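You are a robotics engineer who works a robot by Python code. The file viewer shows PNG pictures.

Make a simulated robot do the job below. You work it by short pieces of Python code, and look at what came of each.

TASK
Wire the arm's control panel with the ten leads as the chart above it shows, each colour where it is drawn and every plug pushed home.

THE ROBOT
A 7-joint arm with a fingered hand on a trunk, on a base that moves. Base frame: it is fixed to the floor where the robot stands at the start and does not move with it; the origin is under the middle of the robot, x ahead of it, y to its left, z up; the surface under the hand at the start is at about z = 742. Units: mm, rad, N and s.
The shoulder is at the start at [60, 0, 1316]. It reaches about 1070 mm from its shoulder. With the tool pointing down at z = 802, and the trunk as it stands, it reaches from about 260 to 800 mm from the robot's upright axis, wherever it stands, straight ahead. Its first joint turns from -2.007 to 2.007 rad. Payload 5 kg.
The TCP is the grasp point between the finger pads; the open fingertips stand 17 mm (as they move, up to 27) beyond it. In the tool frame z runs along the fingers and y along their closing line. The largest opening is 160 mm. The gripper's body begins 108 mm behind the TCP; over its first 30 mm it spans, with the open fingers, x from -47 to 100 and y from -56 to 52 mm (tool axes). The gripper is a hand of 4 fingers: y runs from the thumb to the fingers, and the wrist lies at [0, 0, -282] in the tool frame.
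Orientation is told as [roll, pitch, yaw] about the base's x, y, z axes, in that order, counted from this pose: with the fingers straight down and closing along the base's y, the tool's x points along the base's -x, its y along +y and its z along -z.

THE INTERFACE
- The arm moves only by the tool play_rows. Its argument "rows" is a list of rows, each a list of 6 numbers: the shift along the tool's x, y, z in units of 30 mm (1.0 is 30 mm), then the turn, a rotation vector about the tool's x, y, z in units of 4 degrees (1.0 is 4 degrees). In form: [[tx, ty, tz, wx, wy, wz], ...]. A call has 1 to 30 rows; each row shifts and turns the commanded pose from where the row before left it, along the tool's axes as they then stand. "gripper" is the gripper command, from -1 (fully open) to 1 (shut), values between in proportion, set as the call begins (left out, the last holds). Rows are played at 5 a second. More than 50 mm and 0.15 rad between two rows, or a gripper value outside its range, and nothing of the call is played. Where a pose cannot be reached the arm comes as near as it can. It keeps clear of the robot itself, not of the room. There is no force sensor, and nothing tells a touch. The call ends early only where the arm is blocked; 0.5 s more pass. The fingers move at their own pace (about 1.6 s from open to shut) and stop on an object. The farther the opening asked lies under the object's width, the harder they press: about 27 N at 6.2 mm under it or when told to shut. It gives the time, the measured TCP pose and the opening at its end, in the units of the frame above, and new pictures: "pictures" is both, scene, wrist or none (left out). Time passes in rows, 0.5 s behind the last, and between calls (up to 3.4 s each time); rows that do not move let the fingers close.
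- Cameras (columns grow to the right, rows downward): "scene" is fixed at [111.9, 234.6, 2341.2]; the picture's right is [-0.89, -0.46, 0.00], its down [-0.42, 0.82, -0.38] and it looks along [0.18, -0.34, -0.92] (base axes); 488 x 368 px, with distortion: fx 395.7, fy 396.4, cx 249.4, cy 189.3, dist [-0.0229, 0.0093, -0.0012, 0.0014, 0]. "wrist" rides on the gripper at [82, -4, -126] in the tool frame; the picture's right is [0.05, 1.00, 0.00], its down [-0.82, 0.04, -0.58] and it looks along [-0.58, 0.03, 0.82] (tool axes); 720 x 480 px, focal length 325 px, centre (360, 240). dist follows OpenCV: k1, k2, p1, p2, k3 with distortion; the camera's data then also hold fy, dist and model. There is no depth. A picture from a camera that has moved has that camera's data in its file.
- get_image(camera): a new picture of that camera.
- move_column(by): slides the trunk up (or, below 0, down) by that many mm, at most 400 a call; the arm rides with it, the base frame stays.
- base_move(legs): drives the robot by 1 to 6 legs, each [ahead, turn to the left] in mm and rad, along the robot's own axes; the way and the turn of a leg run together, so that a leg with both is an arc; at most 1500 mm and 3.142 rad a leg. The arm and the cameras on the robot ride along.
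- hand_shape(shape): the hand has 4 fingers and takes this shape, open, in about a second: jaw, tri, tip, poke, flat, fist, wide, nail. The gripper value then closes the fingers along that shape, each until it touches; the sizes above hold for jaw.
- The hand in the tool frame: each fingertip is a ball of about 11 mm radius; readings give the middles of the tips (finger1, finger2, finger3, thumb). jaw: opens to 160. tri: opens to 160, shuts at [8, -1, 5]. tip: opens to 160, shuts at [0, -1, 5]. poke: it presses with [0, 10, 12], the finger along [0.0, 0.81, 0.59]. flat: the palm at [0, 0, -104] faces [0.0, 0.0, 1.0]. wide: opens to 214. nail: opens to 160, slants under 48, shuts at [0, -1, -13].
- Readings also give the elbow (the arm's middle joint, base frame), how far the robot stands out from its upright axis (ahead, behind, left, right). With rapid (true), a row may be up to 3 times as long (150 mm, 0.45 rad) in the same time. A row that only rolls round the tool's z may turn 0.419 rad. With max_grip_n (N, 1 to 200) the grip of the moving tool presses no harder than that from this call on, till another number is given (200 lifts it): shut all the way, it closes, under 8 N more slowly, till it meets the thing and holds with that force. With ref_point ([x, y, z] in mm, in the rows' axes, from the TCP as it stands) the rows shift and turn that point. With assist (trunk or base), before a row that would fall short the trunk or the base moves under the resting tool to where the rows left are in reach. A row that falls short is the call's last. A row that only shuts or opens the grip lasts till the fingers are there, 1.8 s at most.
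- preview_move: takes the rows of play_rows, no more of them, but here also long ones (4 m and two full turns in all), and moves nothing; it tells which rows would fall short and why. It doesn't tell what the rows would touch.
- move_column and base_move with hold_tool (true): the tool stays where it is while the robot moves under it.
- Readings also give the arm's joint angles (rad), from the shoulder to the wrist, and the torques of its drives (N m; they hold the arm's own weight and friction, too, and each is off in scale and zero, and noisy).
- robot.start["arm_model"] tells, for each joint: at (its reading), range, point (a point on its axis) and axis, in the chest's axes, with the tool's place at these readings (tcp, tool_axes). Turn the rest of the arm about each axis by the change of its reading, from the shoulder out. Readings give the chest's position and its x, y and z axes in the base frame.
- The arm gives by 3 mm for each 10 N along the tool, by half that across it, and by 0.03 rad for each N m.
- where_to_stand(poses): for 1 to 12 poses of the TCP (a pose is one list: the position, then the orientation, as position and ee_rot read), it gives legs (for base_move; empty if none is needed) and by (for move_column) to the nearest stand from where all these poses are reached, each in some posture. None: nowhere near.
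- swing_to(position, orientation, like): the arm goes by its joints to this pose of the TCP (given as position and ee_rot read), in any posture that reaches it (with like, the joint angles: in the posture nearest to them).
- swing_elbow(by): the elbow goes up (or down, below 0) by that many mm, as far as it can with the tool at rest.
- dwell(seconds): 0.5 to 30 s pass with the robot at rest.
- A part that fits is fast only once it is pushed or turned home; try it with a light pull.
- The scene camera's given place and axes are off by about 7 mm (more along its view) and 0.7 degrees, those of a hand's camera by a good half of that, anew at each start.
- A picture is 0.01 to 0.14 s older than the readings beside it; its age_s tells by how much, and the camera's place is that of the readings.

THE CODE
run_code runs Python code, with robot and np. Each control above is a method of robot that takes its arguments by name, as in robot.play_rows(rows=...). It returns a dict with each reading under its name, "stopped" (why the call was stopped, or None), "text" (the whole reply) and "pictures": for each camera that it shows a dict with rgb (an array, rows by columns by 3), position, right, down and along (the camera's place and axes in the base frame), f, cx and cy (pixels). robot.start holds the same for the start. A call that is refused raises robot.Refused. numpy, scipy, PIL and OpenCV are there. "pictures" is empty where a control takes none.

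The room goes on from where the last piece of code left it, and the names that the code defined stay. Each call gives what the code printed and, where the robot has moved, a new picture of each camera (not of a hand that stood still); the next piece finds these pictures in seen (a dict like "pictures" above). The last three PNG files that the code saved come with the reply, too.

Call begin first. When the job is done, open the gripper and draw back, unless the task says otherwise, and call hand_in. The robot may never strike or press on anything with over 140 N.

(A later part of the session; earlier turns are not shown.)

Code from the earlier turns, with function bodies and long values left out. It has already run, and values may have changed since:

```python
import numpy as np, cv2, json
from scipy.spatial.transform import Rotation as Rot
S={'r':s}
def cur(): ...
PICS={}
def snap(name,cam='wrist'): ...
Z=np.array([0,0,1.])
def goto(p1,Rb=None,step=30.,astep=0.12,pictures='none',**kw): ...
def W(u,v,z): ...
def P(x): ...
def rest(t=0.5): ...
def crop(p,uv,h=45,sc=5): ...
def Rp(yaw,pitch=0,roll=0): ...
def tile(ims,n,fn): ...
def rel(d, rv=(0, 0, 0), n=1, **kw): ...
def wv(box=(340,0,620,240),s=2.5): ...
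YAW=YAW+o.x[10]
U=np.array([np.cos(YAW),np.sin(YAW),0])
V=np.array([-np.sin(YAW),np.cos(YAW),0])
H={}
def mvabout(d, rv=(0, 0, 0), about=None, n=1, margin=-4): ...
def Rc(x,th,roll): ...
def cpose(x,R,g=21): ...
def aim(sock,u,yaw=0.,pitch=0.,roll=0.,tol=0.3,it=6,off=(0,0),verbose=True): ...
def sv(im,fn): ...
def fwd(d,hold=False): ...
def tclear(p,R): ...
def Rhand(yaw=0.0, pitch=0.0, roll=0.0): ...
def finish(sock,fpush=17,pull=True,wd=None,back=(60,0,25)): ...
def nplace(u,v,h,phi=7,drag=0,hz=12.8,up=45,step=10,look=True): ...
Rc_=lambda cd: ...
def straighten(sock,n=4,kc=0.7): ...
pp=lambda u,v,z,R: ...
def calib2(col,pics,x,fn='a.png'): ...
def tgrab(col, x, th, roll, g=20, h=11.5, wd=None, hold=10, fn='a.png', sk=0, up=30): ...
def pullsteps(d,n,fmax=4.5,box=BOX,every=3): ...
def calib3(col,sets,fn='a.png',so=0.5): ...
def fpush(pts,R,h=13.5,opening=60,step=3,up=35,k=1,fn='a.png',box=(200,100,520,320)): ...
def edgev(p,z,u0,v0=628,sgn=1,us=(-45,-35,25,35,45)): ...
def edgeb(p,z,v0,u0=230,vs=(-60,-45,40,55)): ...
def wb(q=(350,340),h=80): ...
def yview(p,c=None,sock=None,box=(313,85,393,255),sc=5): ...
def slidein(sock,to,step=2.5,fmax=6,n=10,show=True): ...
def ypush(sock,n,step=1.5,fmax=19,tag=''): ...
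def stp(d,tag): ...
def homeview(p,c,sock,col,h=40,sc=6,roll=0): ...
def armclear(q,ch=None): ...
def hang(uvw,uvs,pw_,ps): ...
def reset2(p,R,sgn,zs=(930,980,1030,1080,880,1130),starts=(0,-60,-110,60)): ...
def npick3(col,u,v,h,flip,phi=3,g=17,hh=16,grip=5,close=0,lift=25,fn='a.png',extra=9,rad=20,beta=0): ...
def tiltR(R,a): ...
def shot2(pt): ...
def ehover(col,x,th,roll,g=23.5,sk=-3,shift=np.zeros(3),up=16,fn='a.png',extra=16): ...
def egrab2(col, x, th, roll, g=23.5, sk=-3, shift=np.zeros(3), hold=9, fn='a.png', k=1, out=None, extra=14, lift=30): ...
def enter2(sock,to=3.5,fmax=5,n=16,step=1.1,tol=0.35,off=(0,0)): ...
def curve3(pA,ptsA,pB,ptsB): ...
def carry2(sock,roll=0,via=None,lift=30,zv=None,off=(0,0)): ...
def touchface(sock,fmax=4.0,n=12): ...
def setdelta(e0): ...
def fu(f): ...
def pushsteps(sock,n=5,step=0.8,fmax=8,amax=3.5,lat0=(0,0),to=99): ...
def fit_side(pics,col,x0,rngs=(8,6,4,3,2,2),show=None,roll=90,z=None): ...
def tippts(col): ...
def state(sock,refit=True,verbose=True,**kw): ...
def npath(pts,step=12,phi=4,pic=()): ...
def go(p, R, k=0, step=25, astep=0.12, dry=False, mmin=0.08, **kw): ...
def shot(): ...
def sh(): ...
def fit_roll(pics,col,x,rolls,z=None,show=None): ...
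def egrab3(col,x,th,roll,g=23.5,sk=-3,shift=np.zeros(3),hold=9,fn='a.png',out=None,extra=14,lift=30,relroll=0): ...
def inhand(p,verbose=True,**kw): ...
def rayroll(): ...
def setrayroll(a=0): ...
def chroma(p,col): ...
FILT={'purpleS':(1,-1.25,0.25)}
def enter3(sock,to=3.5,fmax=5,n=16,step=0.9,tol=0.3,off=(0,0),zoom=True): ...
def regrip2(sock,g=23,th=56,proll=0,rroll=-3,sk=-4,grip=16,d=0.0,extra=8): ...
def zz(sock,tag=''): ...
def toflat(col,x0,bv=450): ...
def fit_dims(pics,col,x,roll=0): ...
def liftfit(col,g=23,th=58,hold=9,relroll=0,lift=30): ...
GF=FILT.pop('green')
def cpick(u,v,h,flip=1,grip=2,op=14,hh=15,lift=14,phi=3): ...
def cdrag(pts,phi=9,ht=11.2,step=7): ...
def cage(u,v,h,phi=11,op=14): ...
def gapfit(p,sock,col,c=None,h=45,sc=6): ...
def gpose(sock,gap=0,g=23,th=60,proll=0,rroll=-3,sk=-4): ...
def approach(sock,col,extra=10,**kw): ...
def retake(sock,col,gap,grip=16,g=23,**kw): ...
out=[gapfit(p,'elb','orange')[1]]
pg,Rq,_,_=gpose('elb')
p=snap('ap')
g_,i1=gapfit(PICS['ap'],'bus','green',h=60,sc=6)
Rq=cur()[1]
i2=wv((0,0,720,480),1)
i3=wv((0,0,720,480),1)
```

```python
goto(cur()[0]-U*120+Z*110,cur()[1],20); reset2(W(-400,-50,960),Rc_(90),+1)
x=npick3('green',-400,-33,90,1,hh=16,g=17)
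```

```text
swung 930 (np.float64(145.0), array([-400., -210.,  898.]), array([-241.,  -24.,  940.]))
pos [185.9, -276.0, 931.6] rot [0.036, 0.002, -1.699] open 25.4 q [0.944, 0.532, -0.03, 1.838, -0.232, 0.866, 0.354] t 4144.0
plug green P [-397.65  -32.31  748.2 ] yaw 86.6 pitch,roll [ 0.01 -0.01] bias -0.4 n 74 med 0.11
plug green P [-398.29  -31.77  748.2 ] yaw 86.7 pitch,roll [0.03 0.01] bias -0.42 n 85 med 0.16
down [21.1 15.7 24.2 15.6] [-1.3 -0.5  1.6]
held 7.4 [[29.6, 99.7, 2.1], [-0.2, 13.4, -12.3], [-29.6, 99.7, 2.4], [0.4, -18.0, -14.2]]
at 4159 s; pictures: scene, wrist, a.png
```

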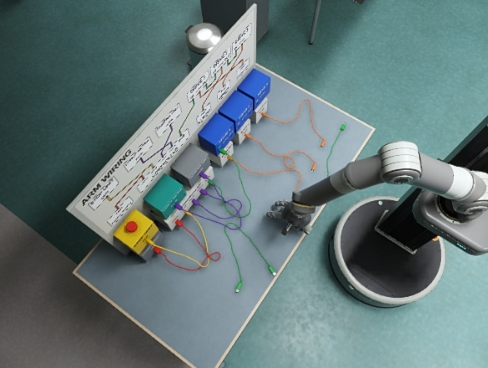

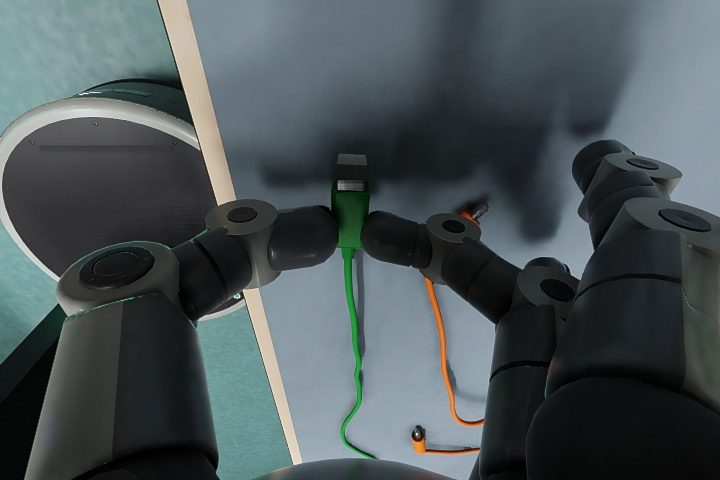

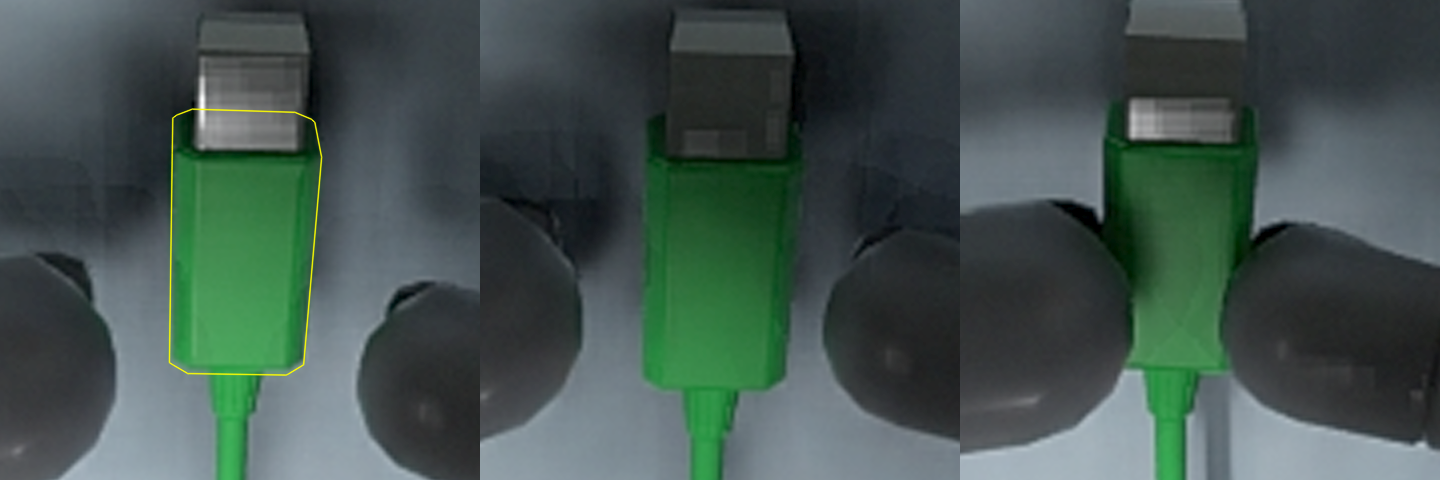

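```python
ims=[]; BX=(235,130,355,280)
npath([(-430,0,35,100),(-459,30,35,100)],pic=(1,)); tile(ims,1,'a.png')
x=nplace(-459.5,35,96,phi=7,hz=15.5); print(P(x[:3]),np.degrees(x[3]-YAW))
```

```text
opening 7.4 z 763
 opening 7.3 z 765
tips [16.2 19.3 16.  18.6] [-0.4 -1.2  4.4]
plug green P [-463.48   52.13  748.2 ] yaw 99.0 pitch,roll [ 0.   -0.01] bias -0.46 n 71 med 0.11
[-463.48   52.13  748.2 ] 98.98321020355114
at 4168 s; pictures: scene, wrist, a.png, b.png
```

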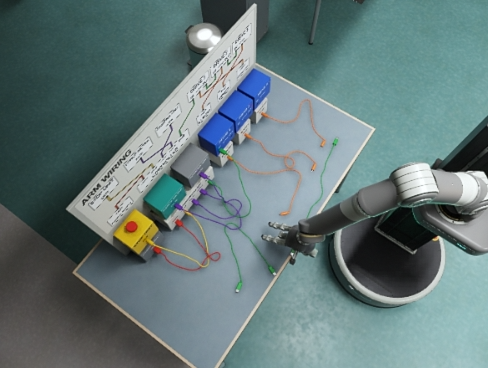

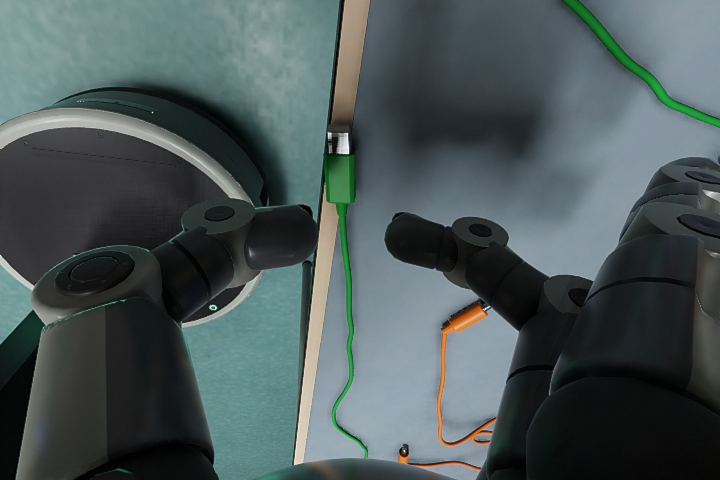

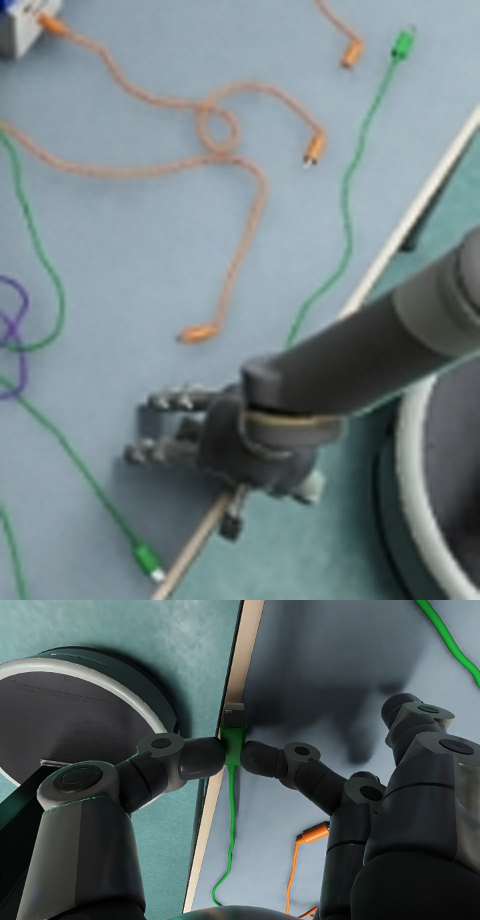

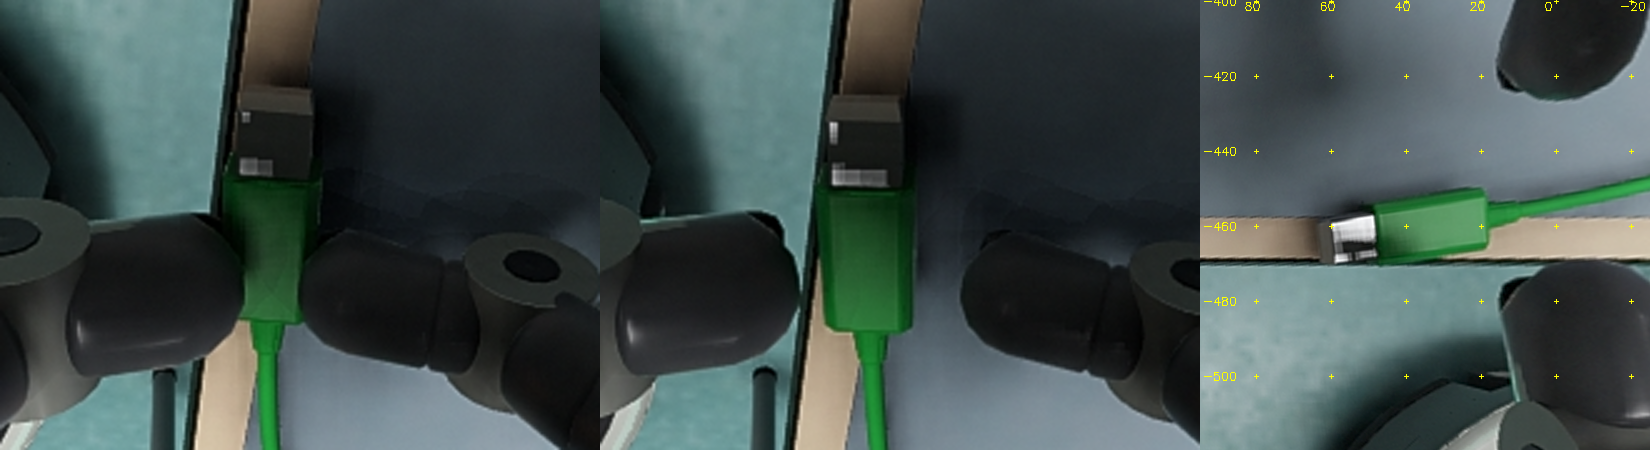

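```python
x,de=toflat('green',x.copy())
Rq=Rc(np.r_[x[:3],x[3]-np.radians(3),0,0],58,-12); print(tclear(cpose(x,Rq,24),Rq).round())
```

```text
swung 930 (np.float64(137.0), array([-461.,    9.,  902.]), array([-331.,   35.,  930.]))
pos [133.7, -195.4, 931.2] rot [0.434, 0.978, -1.233] open 159.6 q [1.26, 0.632, 0.028, 2.241, -1.082, -1.112, 1.899] t 4174.1
plug green P [-463.19   50.37  748.2 ] yaw 99.9 pitch,roll [ 0.   -0.01] bias -1.41 n 62 med 0.07
plug green P [-464.21   49.96  748.2 ] yaw 100.1 pitch,roll [ 0.02 -0.02] bias -1.5 n 76 med 0.08
edge [-470.1 -470.1 -470.1 -470.  -469.9] axis at pinch [-460.1   26.8  748.2] from edge 10.0
[120. 102.  31.  53.  78.  89.  68.  20.  43.  60.  10.  43.  -7.  67.  17.  45.  22.  28.]
at 4181 s; pictures: scene, wrist, a.png
```

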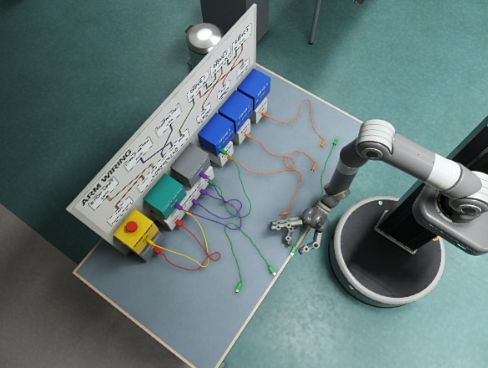

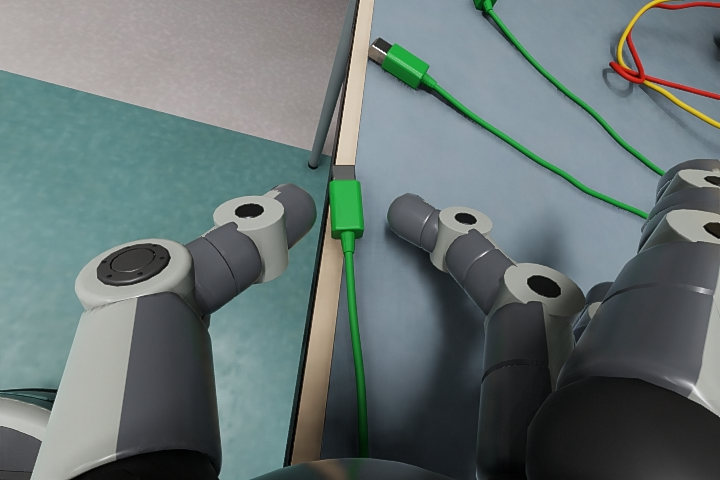

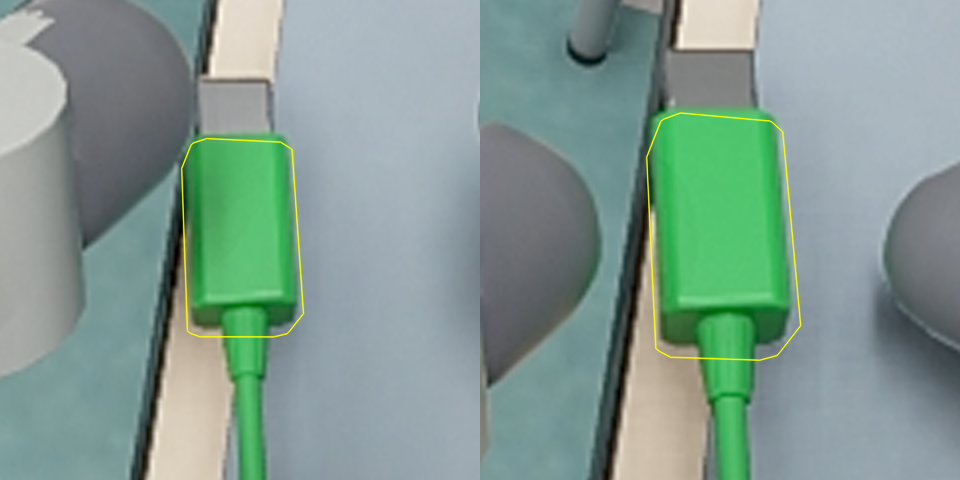

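```python
H['kw']={}; x[:3]+=Rp(x[3])[:,0]*1.2; x[3]-=np.radians(1.5)
try: egrab2('green',x,58,-12,g=24,sk=-3,shift=-U*(de-6.5),extra=14,hold=9)
except RuntimeError as e: print(e)
```

```text
tips [70.  13.5 20.6  0.3] [ 0.3  0.2 -0.6] drop 1.7
10.6 [-0.5, 18.5, 6.4] [-0.2, -17.0, 3.6] [10.9  4. ] [ 2.1 -0.   2.3]
bad pinch
at 4189 s; pictures: scene, wrist, a.png
```

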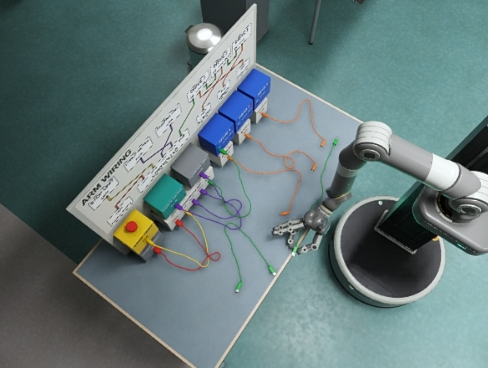

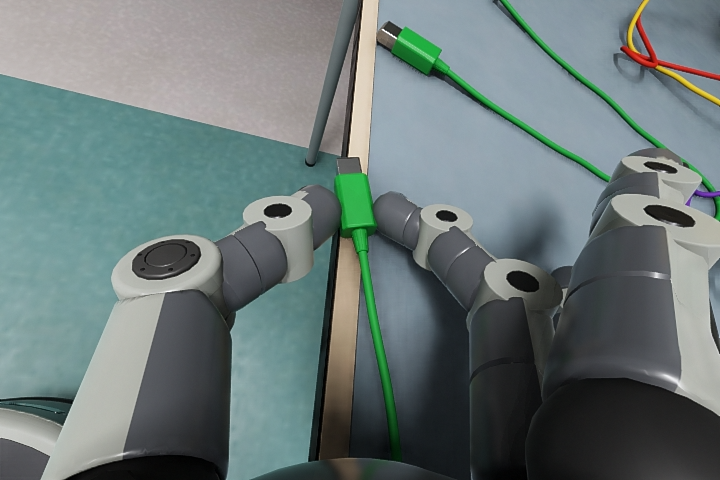

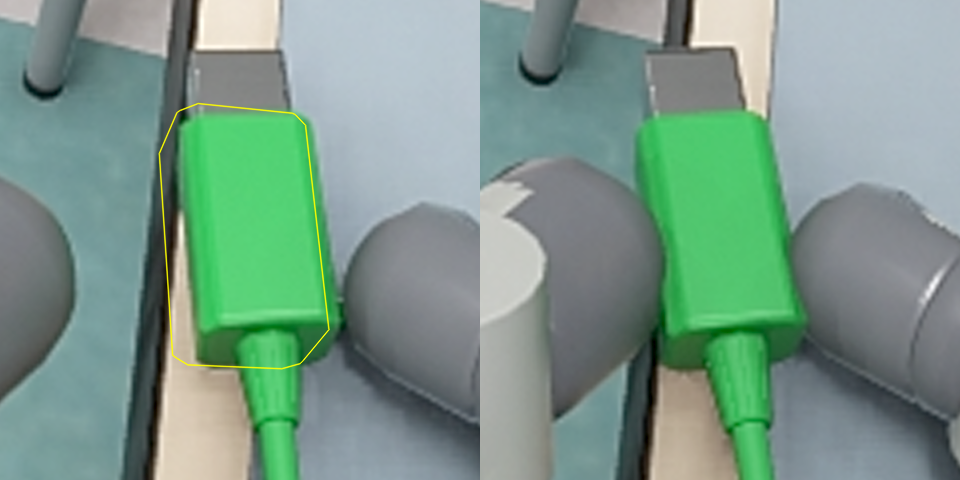

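```python
liftfit('green',g=22)
FILT['green']=GF
rel(Z*50+U*15,n=6); ims=[]; BX=(215,90,335,240)
go(W(-400,-60,890),Rhand(yaw=60),step=15,astep=0.08); ims.append(shot())
go(W(-320,-150,930),Rhand(yaw=25),step=15,astep=0.08); ims.append(shot()); tile(ims,2,'b.png')
```

```text
10.0 [[30.4, 112.8, -5.4], [0.3, 18.6, 7.5], [-30.1, 107.7, -1.5], [-0.8, -17.3, 5.0]]
10.1 [[30.7, 114.6, -5.4], [0.3, 18.6, 7.5], [-30.4, 105.8, -1.4], [-0.2, -16.8, 3.9]]
[(0.18, np.float64(19.5)), (0.2, np.float64(19.3)), (0.21, np.float64(19.4)), (0.22, np.float64(19.3))]
   in hand: g 19.6 d 2.3 th 59.4 skew -8.7 y -0.1 [146, 73, -0.36, 0.24]
at 4198 s; pictures: scene, wrist, a.png, b.png
```

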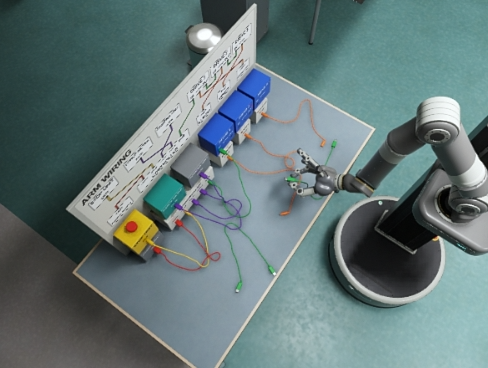

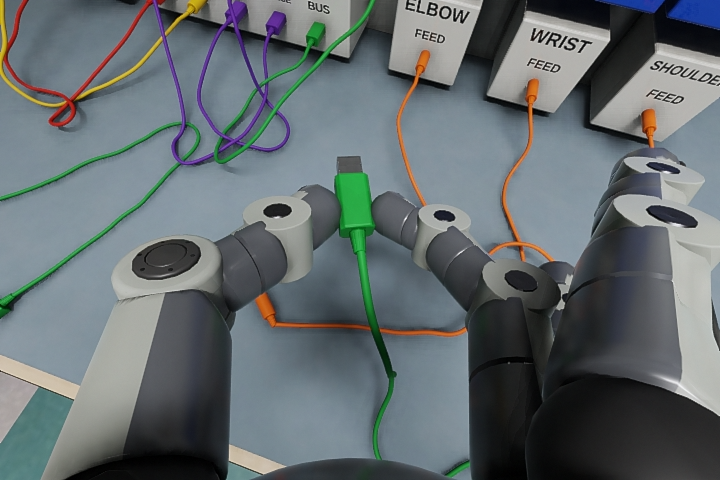

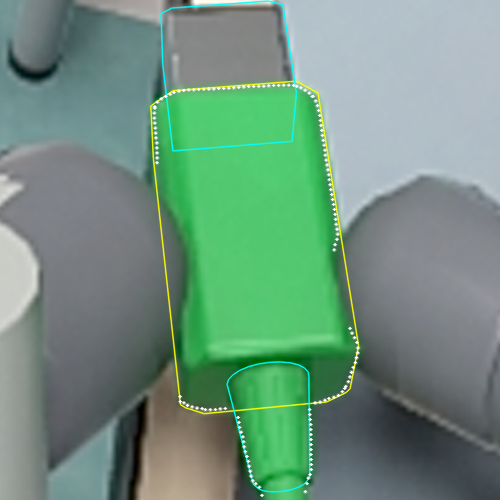

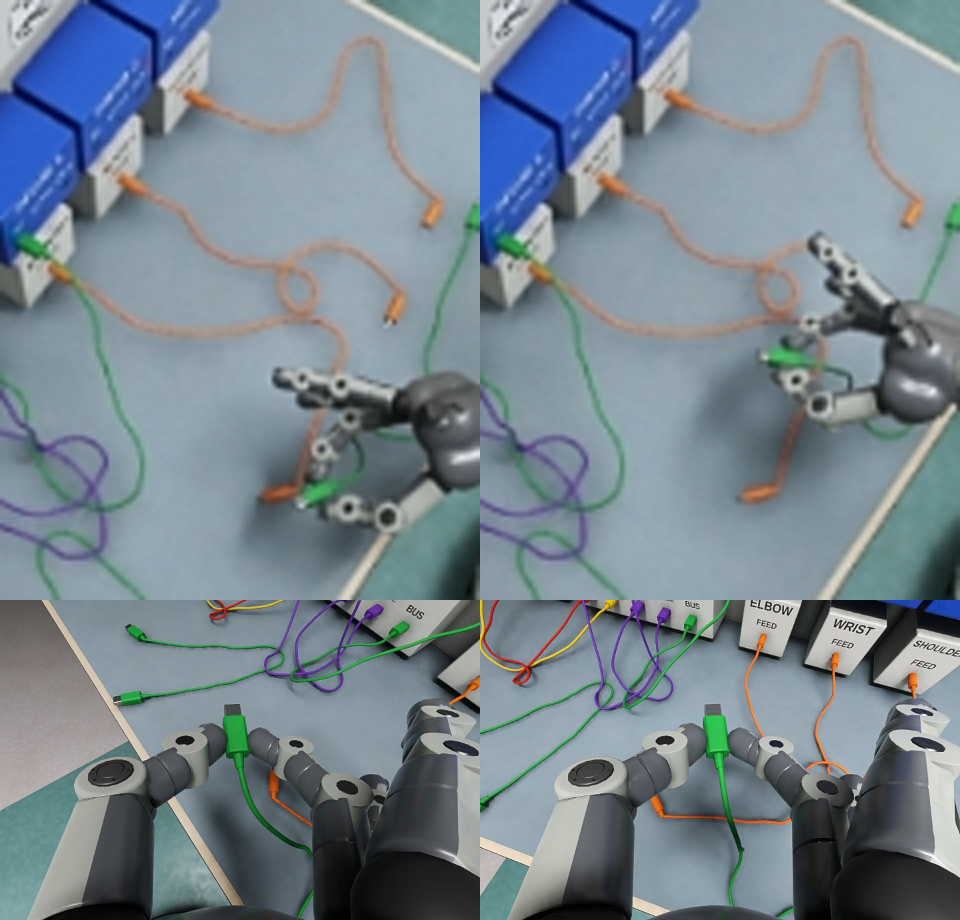

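```python
fwd(-50,hold=True)
im=carry2('d1o',via=[],zv=950,off=(0,9),lift=5); sv(im,'b.png')
im=touchface('d1o',fmax=3); sv(im,'a.png'); print(S['r']['opening'],S['r']['fingertips'])
```

```text
base [-859.35 -450.69] 88.9 None []
   in hand: g 19.9 d 2.5 th 57.2 skew -8.3 y 0.2 [153, 76, -0.36, 0.2]
pos [508.5, -450.5, 925.5] rot [-0.014, 0.997, 2.854] open 9.1 q [1.129, 0.923, -0.012, 1.522, 1.297, -0.579, 0.963] t 4206.4
tip [-22.1   -0.41  10.4 ] roll,up,left [-0.8  2.2 -0.6] idle -51.8 k 64 | g 19.8 d 2.9 th 55.1 skew -7.8 y 0.4 [152, 77, -0.26, 0.28]
tip [-5.02  0.09  7.25] roll,up,left [ 1.  -1.7  0.8] idle -31.9 k 56 | g 19.9 d 2.7 th 56.6 skew -8.4 y 0.3 [149, 75, -0.2, 0.25]
tip [-4.81  0.24  9.79] roll,up,left [ 1.8 -1.1  0.1] idle -34.7 k 53 | g 19.9 d 2.4 th 57.9 skew -8.7 y 0.2 [145, 75, -0.15, 0.29]
tip [-4.63  0.5   9.64] roll,up,left [ 0.3  1.2 -0.2] idle -35.3 k 53 | g 19.8 d 2.6 th 56.8 skew -8.5 y 0.3 [147, 75, -0.11, 0.31]
 dep 2.2 e [-3.5  0.5  9.2] ang [ 0.7  1.6 -0.1] idle -34 F [-0.2  0.5 -0.6] | g 19.8 d 2.7 th 56.3 skew -8.5 y 0.3 [148, 7 0.32
 dep 4.1 e [-1.7 -0.   9.3] ang [ 0.4  0.6 -0.2] idle -32 F [-0.5 -0.5  0.2] | g 19.9 d 2.6 th 57.3 skew -8.5 y 0.3 [145, 7 0.26
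 dep 4.9 e [-1.4  0.6 10.3] ang [-0.3  2.9 -0.1] idle -32 F [-1.5 -0.4  0.6] | g 19.6 d 2.9 th 55.0 skew -8.5 y 0.2 [151, 7 0.26
 dep 4.9 e [-1.4  0.6 10.6] ang [-0.2  4.5  0. ] idle -32 F [-0.6  0.7 -0.6] | g 19.5 d 3.1 th 53.4 skew -8.5 y 0.3 [150, 7 0.24
9.3 [[30.2, 113.1, -4.7], [0.3, 18.6, 7.5], [-29.5, 104.6, -1.3], [-0.2, -16.8, 3.9]]
at 4211 s; pictures: scene, wrist, b.png, a.png
```

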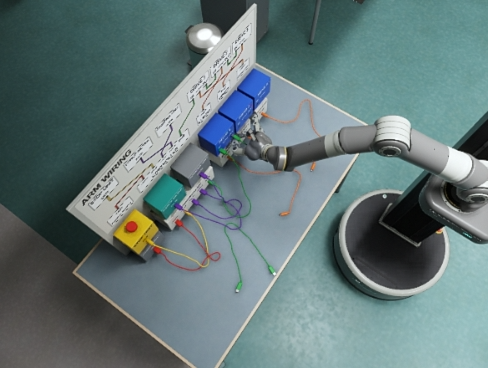

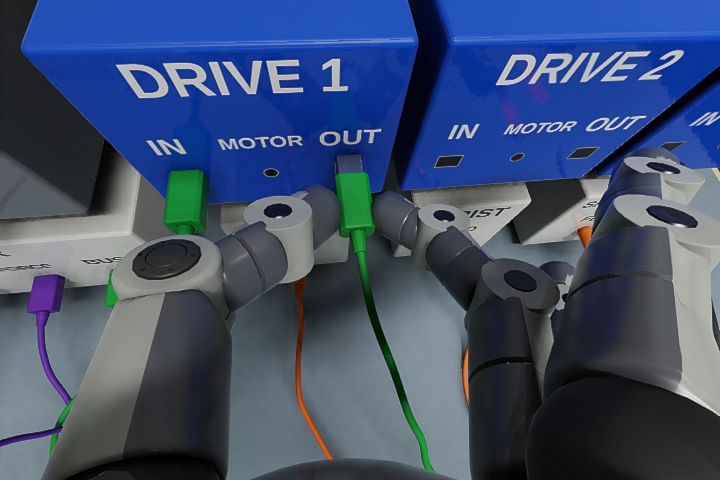

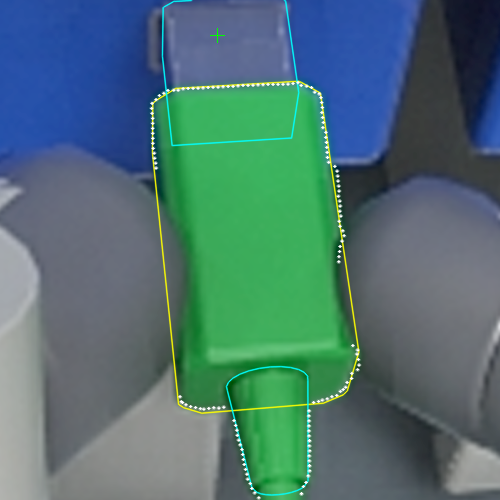

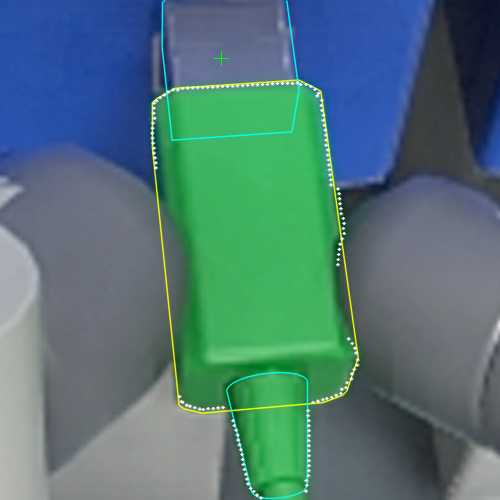

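```python
def setth(th):
    a=H['hR'][:,0]; d=np.radians(th)-np.arctan2(a[2],a[0]); gp=H['hp']-20*a
    H['hR']=Rot.from_rotvec([0,-d,0]).as_matrix()@H['hR']; H['hp']=gp+20*H['hR'][:,0]
setth(57); H['kw']=dict(sa=(0.06,0.004,0.1)); state('d1o'); im=state('d1o')
im=touchface('d1o',fmax=3,n=4); sv(crop(PICS['st'],(352,195),50,9),'b.png'); sv(im,'a.png'); print(S['r']['opening'],S['r']['fingertips'])
```

```text
tip [-1.32  0.44  9.18] roll,up,left [ 0.1  0.9 -0.4] idle -31.8 k 52 | g 19.7 d 2.5 th 57.0 skew -8.2 y 0.2 [148, 75, -0.14, 0.26]
tip [-1.29  0.46  9.14] roll,up,left [ 0.1  0.9 -0.4] idle -31.8 k 52 | g 19.7 d 2.6 th 57.0 skew -8.3 y 0.2 [148, 75, -0.15, 0.24]
 dep 4.4 e [-1.3  0.2  9.1] ang [-0.9  0.9 -0.8] idle -26 F [-0.2  0.4 -0.9] | g 19.3 d 2.6 th 57.0 skew -7.8 y 0.5 [136, 7 0.24
 dep 4.5 e [-1.2  0.3  9.2] ang [-0.9  0.9 -0.8] idle -23 F [-1.7 -0.3 -0.1] | g 19.3 d 2.7 th 57.0 skew -7.8 y 0.5 [136, 7 0.23
 dep 4.5 e [-1.1  0.3  9. ] ang [-0.7  0.9 -0.7] idle -21 F [-3.7 -0.1 -0.7] | g 19.1 d 2.9 th 57.0 skew -7.9 y 0.5 [135, 7 0.25
9.2 [[30.7, 95.7, 3.9], [0.1, 16.9, 7.0], [-30.1, 94.0, 4.7], [-0.2, -16.8, 3.9]]
at 4214 s; pictures: scene, wrist, b.png, a.png
```

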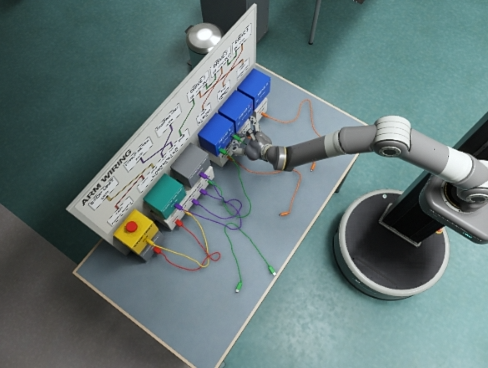

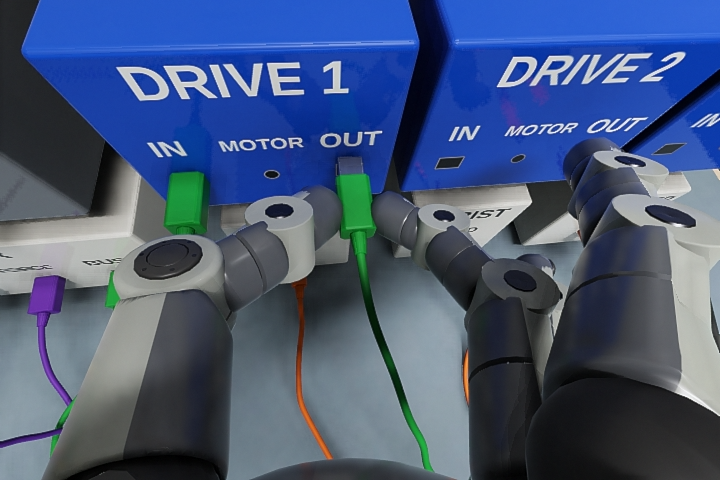

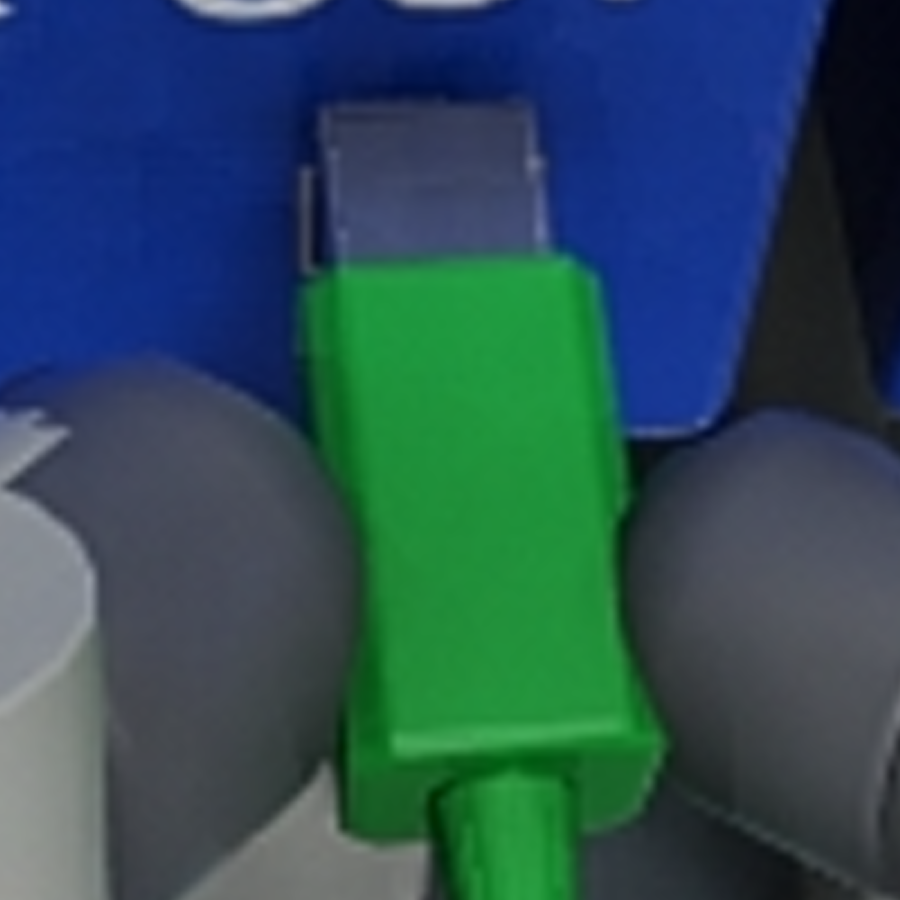

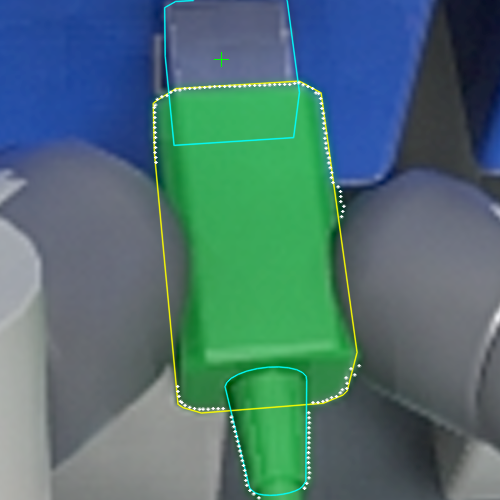

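```python
setdelta(-1.2); mvabout([-7,0,0],margin=-3); im=aim('d1o',-3.5); sv(im,'b.png')
print(enter3('d1o',to=5.5,fmax=7,n=16)); print(S['r']['opening'],S['r']['fingertips'])
```

```text
along ray 2.0 -> g 20.3 d 4.6
tip [-3.16 -0.77  7.89] roll,up,left [-1.3  1.  -1.4] idle -26.0 k 54 | g 20.8 d 4.6 th 57.0 skew -7.3 y 0.4 [147, 75, 0.18, 0.26]
tip [-4.21 -0.57 -0.51] roll,up,left [-0.7 -0.  -0.4] idle -27.0 k 56 | g 20.7 d 4.6 th 57.0 skew -6.9 y 0.4 [149, 75, 0.17, 0.27]
tip [-3.03 -0.26 -0.75] roll,up,left [-0.8 -0.  -0.3] idle -25.8 k 55 | g 20.7 d 4.6 th 56.9 skew -7.0 y 0.4 [150, 75, 0.16, 0.27]
tip [-3.6  -0.17 -0.6 ] roll,up,left [-0.7 -0.  -0.3] idle -26.4 k 55 | g 20.7 d 4.6 th 56.9 skew -7.0 y 0.4 [150, 75, 0.16, 0.3]
tip [-4.08  0.13  0.03] roll,up,left [-0.5 -0.  -0.3] idle -26.8 k 55 | g 20.7 d 4.6 th 56.9 skew -7.0 y 0.4 [149, 75, 0.16, 0.28]
 dep -3.4 e [-3.9  0.1  0.7] ang [-0.4  0.1 -0.4] idle -27 F [ 0.2  0.  -0. ] | g 20.7 d 4.6 th 56.9 skew -6.9 y 0.4 [149, 7 0.27
 dep -2.1 e [-2.1  0.  -0. ] ang [-0.4  0.1 -0.2] idle -25 F [ 0.4 -0.  -0.3] | g 20.7 d 4.6 th 56.9 skew -7.1 y 0.4 [149, 7 0.28
 dep -1.4 e [-1.   0.4 -0.7] ang [-0.7  0.  -0.2] idle -24 F [ 0.7  0.4 -0.9] | g 20.7 d 4.6 th 56.8 skew -7.1 y 0.4 [150, 7 0.24
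 dep -0.9 e [-0.9  0.4 -0. ] ang [-0.7  0.1 -0.1] idle -24 F [ 1.3  0.4 -0.6] | g 20.7 d 4.6 th 56.8 skew -7.1 y 0.4 [150, 7 0.25
 dep -0.7 e [-1.3  0.   1.1] ang [-0.3  0.1 -0.1] idle -24 F [ 0.9  0.3 -0.2] | g 20.7 d 4.6 th 56.8 skew -7.1 y 0.4 [149, 7 0.24
 dep -1.1 e [-1.3 -0.2  0.3] ang [-0.5  0.2 -0.2] idle -24 F [-0.2 -0.   0.2] | g 20.7 d 4.6 th 56.8 skew -7.1 y 0.3 [150, 7 0.27
 dep -1.4 e [-1.2 -0.2 -0.1] ang [-0.8  0.2 -0.2] idle -24 F [ 0.8  0.2 -0.3] | g 20.7 d 4.6 th 56.7 skew -7.1 y 0.3 [150, 7 0.26
 dep -0.0 e [ 0.3 -0.4 -0.5] ang [-0.5  0.2 -0.2] idle -22 F [ 0.6  0.3 -0.5] | g 20.7 d 4.6 th 56.7 skew -7.1 y 0.4 [149, 7 0.24
 dep 0.0 e [ 0.4 -0.5 -0.4] ang [-0.5  0.2 -0.1] idle -22 F [ 2.   0.4 -1. ] | g 20.7 d 4.6 th 56.7 skew -7.1 y 0.4 [150, 7 0.27
 dep 1.1 e [ 1.1  0.3 -0. ] ang [ 0.2  0.2 -0.1] idle -21 F [-2.1 -0.4  0.6] | g 20.5 d 4.6 th 56.7 skew -7.2 y 0.3 [148, 7 0.26
 dep 1.3 e [ 1.4  0.1 -0.2] ang [0.3 0.2 0.1] idle -21 F [ 1.   0.8 -1. ] | g 20.4 d 4.6 th 56.7 skew -7.4 y 0.3 [151, 7 0.26
 dep 2.1 e [2.1 0.  0.2] ang [ 0.8  0.2 -0. ] idle -20 F [ 0.9  0.2 -1.5] | g 20.2 d 4.6 th 56.7 skew -7.3 y 0.3 [149, 7 0.27
 dep 2.3 e [2.1 0.1 0.5] ang [ 0.7  0.2 -0.1] idle -20 F [-0.8  0.4 -1.6] | g 20.2 d 4.6 th 56.7 skew -7.2 y 0.4 [145, 7 0.26
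 dep 2.4 e [ 2.4 -0.   0.1] ang [0.8 0.2 0.4] idle -17 F [-2.1 -0.2 -1.2] | g 19.9 d 4.6 th 56.7 skew -7.7 y 0.7 [139, 7 0.24
 dep 3.4 e [2.9 0.1 1. ] ang [ 1.   0.2 -0.1] idle -14 F [-3.4 -0.7 -1.3] | g 19.6 d 4.6 th 56.7 skew -7.2 y 0.7 [129, 6 0.22
 dep 3.9 e [3.3 0.2 0.9] ang [ 1.1  0.1 -0.2] idle -14 F [-3.2  0.3 -2. ] | g 19.7 d 4.6 th 56.7 skew -7.0 y 0.7 [128, 6 0.19
3.8804125476867384
9.9 [[29.7, 94.7, 4.5], [0.4, 16.7, 6.4], [-29.7, 95.0, 3.7], [0.2, -15.4, 3.9]]
at 4224 s; pictures: scene, wrist, b.png, a.png
```

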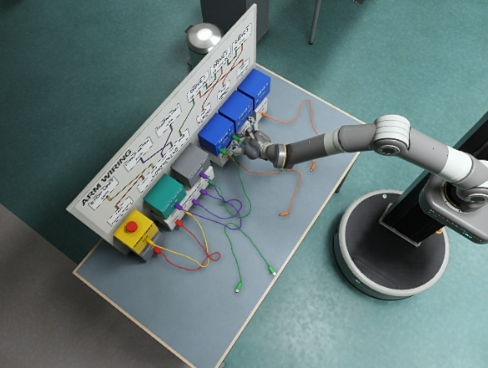

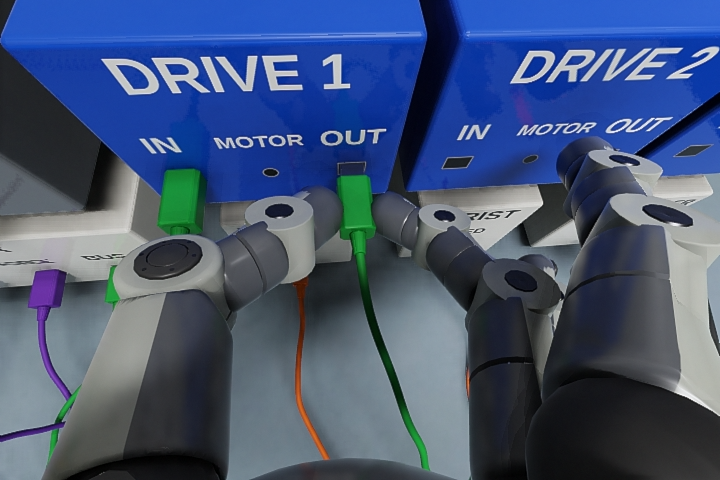

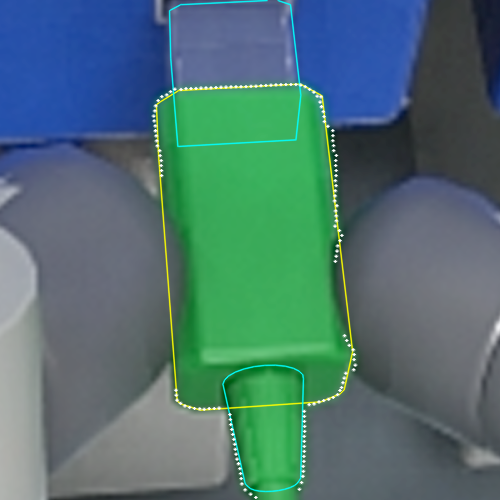

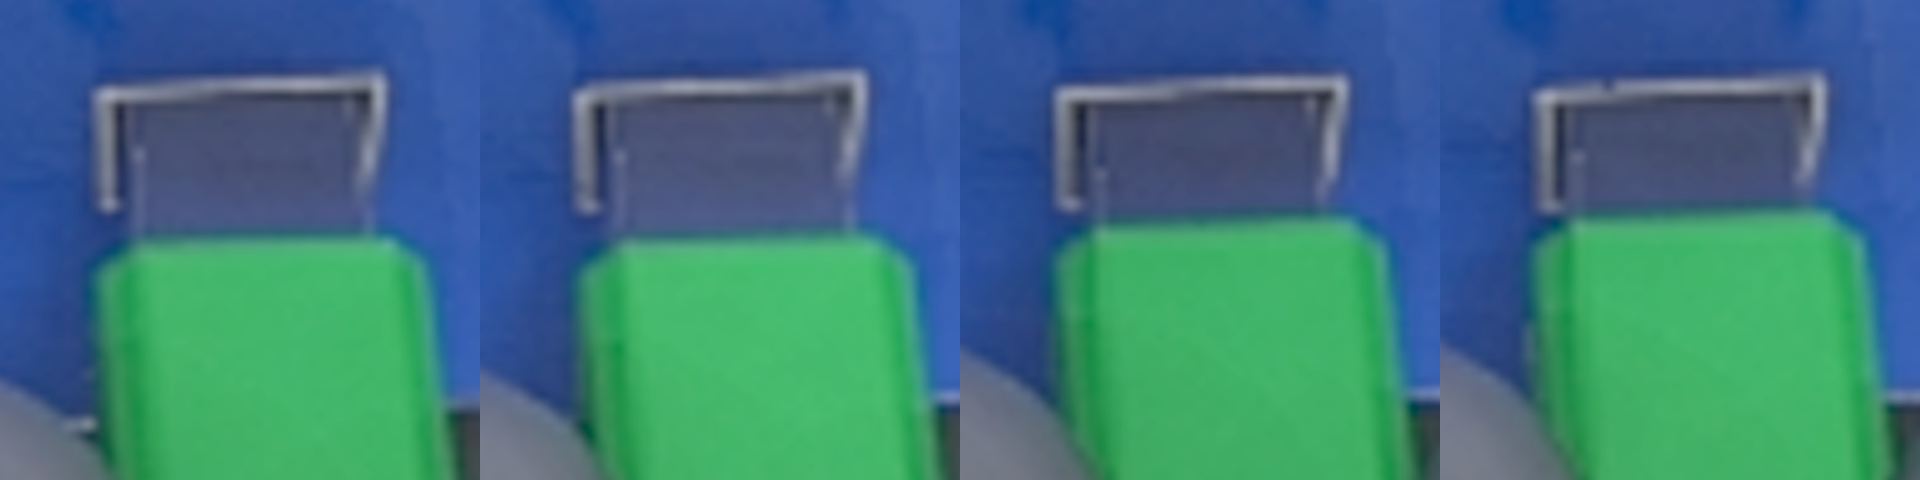

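```python
pushsteps('d1o',n=6,step=0.9,fmax=10,amax=5,to=5.8); H['kw']={}
regrip2('d1o',g=24,th=60,proll=0,rroll=-3,sk=-4,grip=16); straighten('d1o'); pushsteps('d1o',n=16,step=1.3,fmax=20,to=11.8)
```

```text
fu -5.9 o 9.9 dep 4.1 e [3.6 0.1 0.8] ang [ 0.7  0.1 -0.2] idle -13 F [-4.9 -0.3 -0.8] | g 19.8 d 4.6 th 56.7 skew -7.0 y 0.7 [127, 6 0.19
fu -6.8 o 9.9 dep 4.3 e [3.9 0.2 0.7] ang [ 1.1  0.1 -0.3] idle -13 F [-6.2 -0.2 -0.5] | g 19.7 d 4.6 th 56.7 skew -7.0 y 0.6 [129, 6 0.18
fu -3.6 o 9.9 dep 5.8 e [5.4 0.  0.6] ang [ 0.   0.1 -0.5] idle -12 F [-0.7  0.8 -2.4] | g 20.0 d 4.6 th 56.7 skew -6.8 y 0.6 [132, 7 0.16
fu -7.7 o 9.9 dep 5.9 e [ 5.7 -0.   0.3] ang [-0.4  0.1 -0.5] idle -11 F [-5.1 -0.2 -2.2] | g 20.0 d 4.6 th 56.7 skew -6.8 y 0.6 [132, 7 0.17
depth after easing 6.0
regrip o 14.1 dep 5.5 e [ 5.  -0.   0.9] ang [-1.4  1.4 -2.4] idle -15 F [ 1.2 -0.3 -0.5] | g 23.3 d 0.0 th 58.0 skew -4.3 y -0.1 [140,  0.19
str dep 5.4 e [ 5.  -0.1  0.7] ang [-2.4  1.1 -2.5] idle -15 F [ 4.2  0.9 -1.6] | g 23.4 d 0.0 th 58.3 skew -4.3 y -0.1 [140,  0.21
str dep 5.6 e [ 5.  -0.2  1. ] ang [-3.7  0.4 -0.7] idle -15 F [ 1.9  2.7 -2.2] | g 23.4 d 0.0 th 58.9 skew -6.0 y -0.3 [139,  0.25
fu -2.8 o 14.2 dep 5.6 e [ 4.9 -0.1  1.1] ang [-3.1  0.5  0.2] idle -15 F [-2.2  1.8 -0.5] | g 23.2 d 0.0 th 58.7 skew -6.9 y -0.2 [139,  0.3
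fu -4.7 o 14.6 dep 5.7 e [ 5.2 -0.2  1. ] ang [-2.6  0.6  0.1] idle -15 F [-2.3  2.4 -2. ] | g 23.1 d 0.0 th 58.6 skew -6.8 y -0.2 [138,  0.26
fu -6.1 o 14.6 dep 6.1 e [ 5.5 -0.4  1. ] ang [-2.6  0.4 -0.1] idle -14 F [-4.1  2.3 -1.7] | g 23.0 d 0.1 th 58.7 skew -6.6 y -0.1 [139,  0.24
fu -8.3 o 14.6 dep 6.8 e [ 6.2 -0.4  0.9] ang [-2.2  0.2 -0.4] idle -14 F [-6.5  2.6 -1.5] | g 22.9 d 0.1 th 59.0 skew -6.3 y -0.0 [138,  0.25
fu -9.1 o 14.7 dep 7.3 e [ 6.7 -0.4  1. ] ang [-2.3  0.2 -0.2] idle -13 F [-7.1  1.5 -1.7] | g 22.7 d 0.1 th 58.9 skew -6.6 y 0.0 [136, 8 0.22
fu -10.9 o 14.7 dep 7.8 e [ 7.2 -0.3  1.2] ang [-2.5  1.2 -0.1] idle -12 F [-7.5  2.3 -2.8] | g 22.4 d 0.1 th 57.9 skew -6.6 y 0.1 [139, 8 0.23
fu -12.5 o 14.7 dep 8.2 e [ 7.8 -0.4  0.8] ang [-2.3  1.  -0.1] idle -11 F [-11.1   1.6  -1.2] | g 22.4 d 0.1 th 58.0 skew -6.6 y 0.2 [138, 8 0.23
fu -11.2 o 14.7 dep 10.5 e [ 9.9 -0.4  0.9] ang [-2.5  0.4 -0.3] idle -9 F [-9.9  1.2 -1.1] | g 22.4 d 0.1 th 58.7 skew -6.5 y 0.2 [136, 8 0.19
fu -11.9 o 14.7 dep 11.7 e [11.1 -0.3  1. ] ang [-2.8  0.3 -0.1] idle -8 F [-10.3   1.3  -1.3] | g 22.5 d 0.1 th 58.8 skew -6.6 y 0.2 [136, 8 0.25
fu -15.2 o 14.7 dep 12.7 e [11.9 -0.4  1.4] ang [-2.8  1.1 -0.2] idle -7 F [-12.8   1.   -2. ] | g 22.4 d 0.1 th 58.0 skew -6.5 y 0.2 [137, 8 0.25
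at 4239 s; pictures: scene, wrist, b.png, a.png
```

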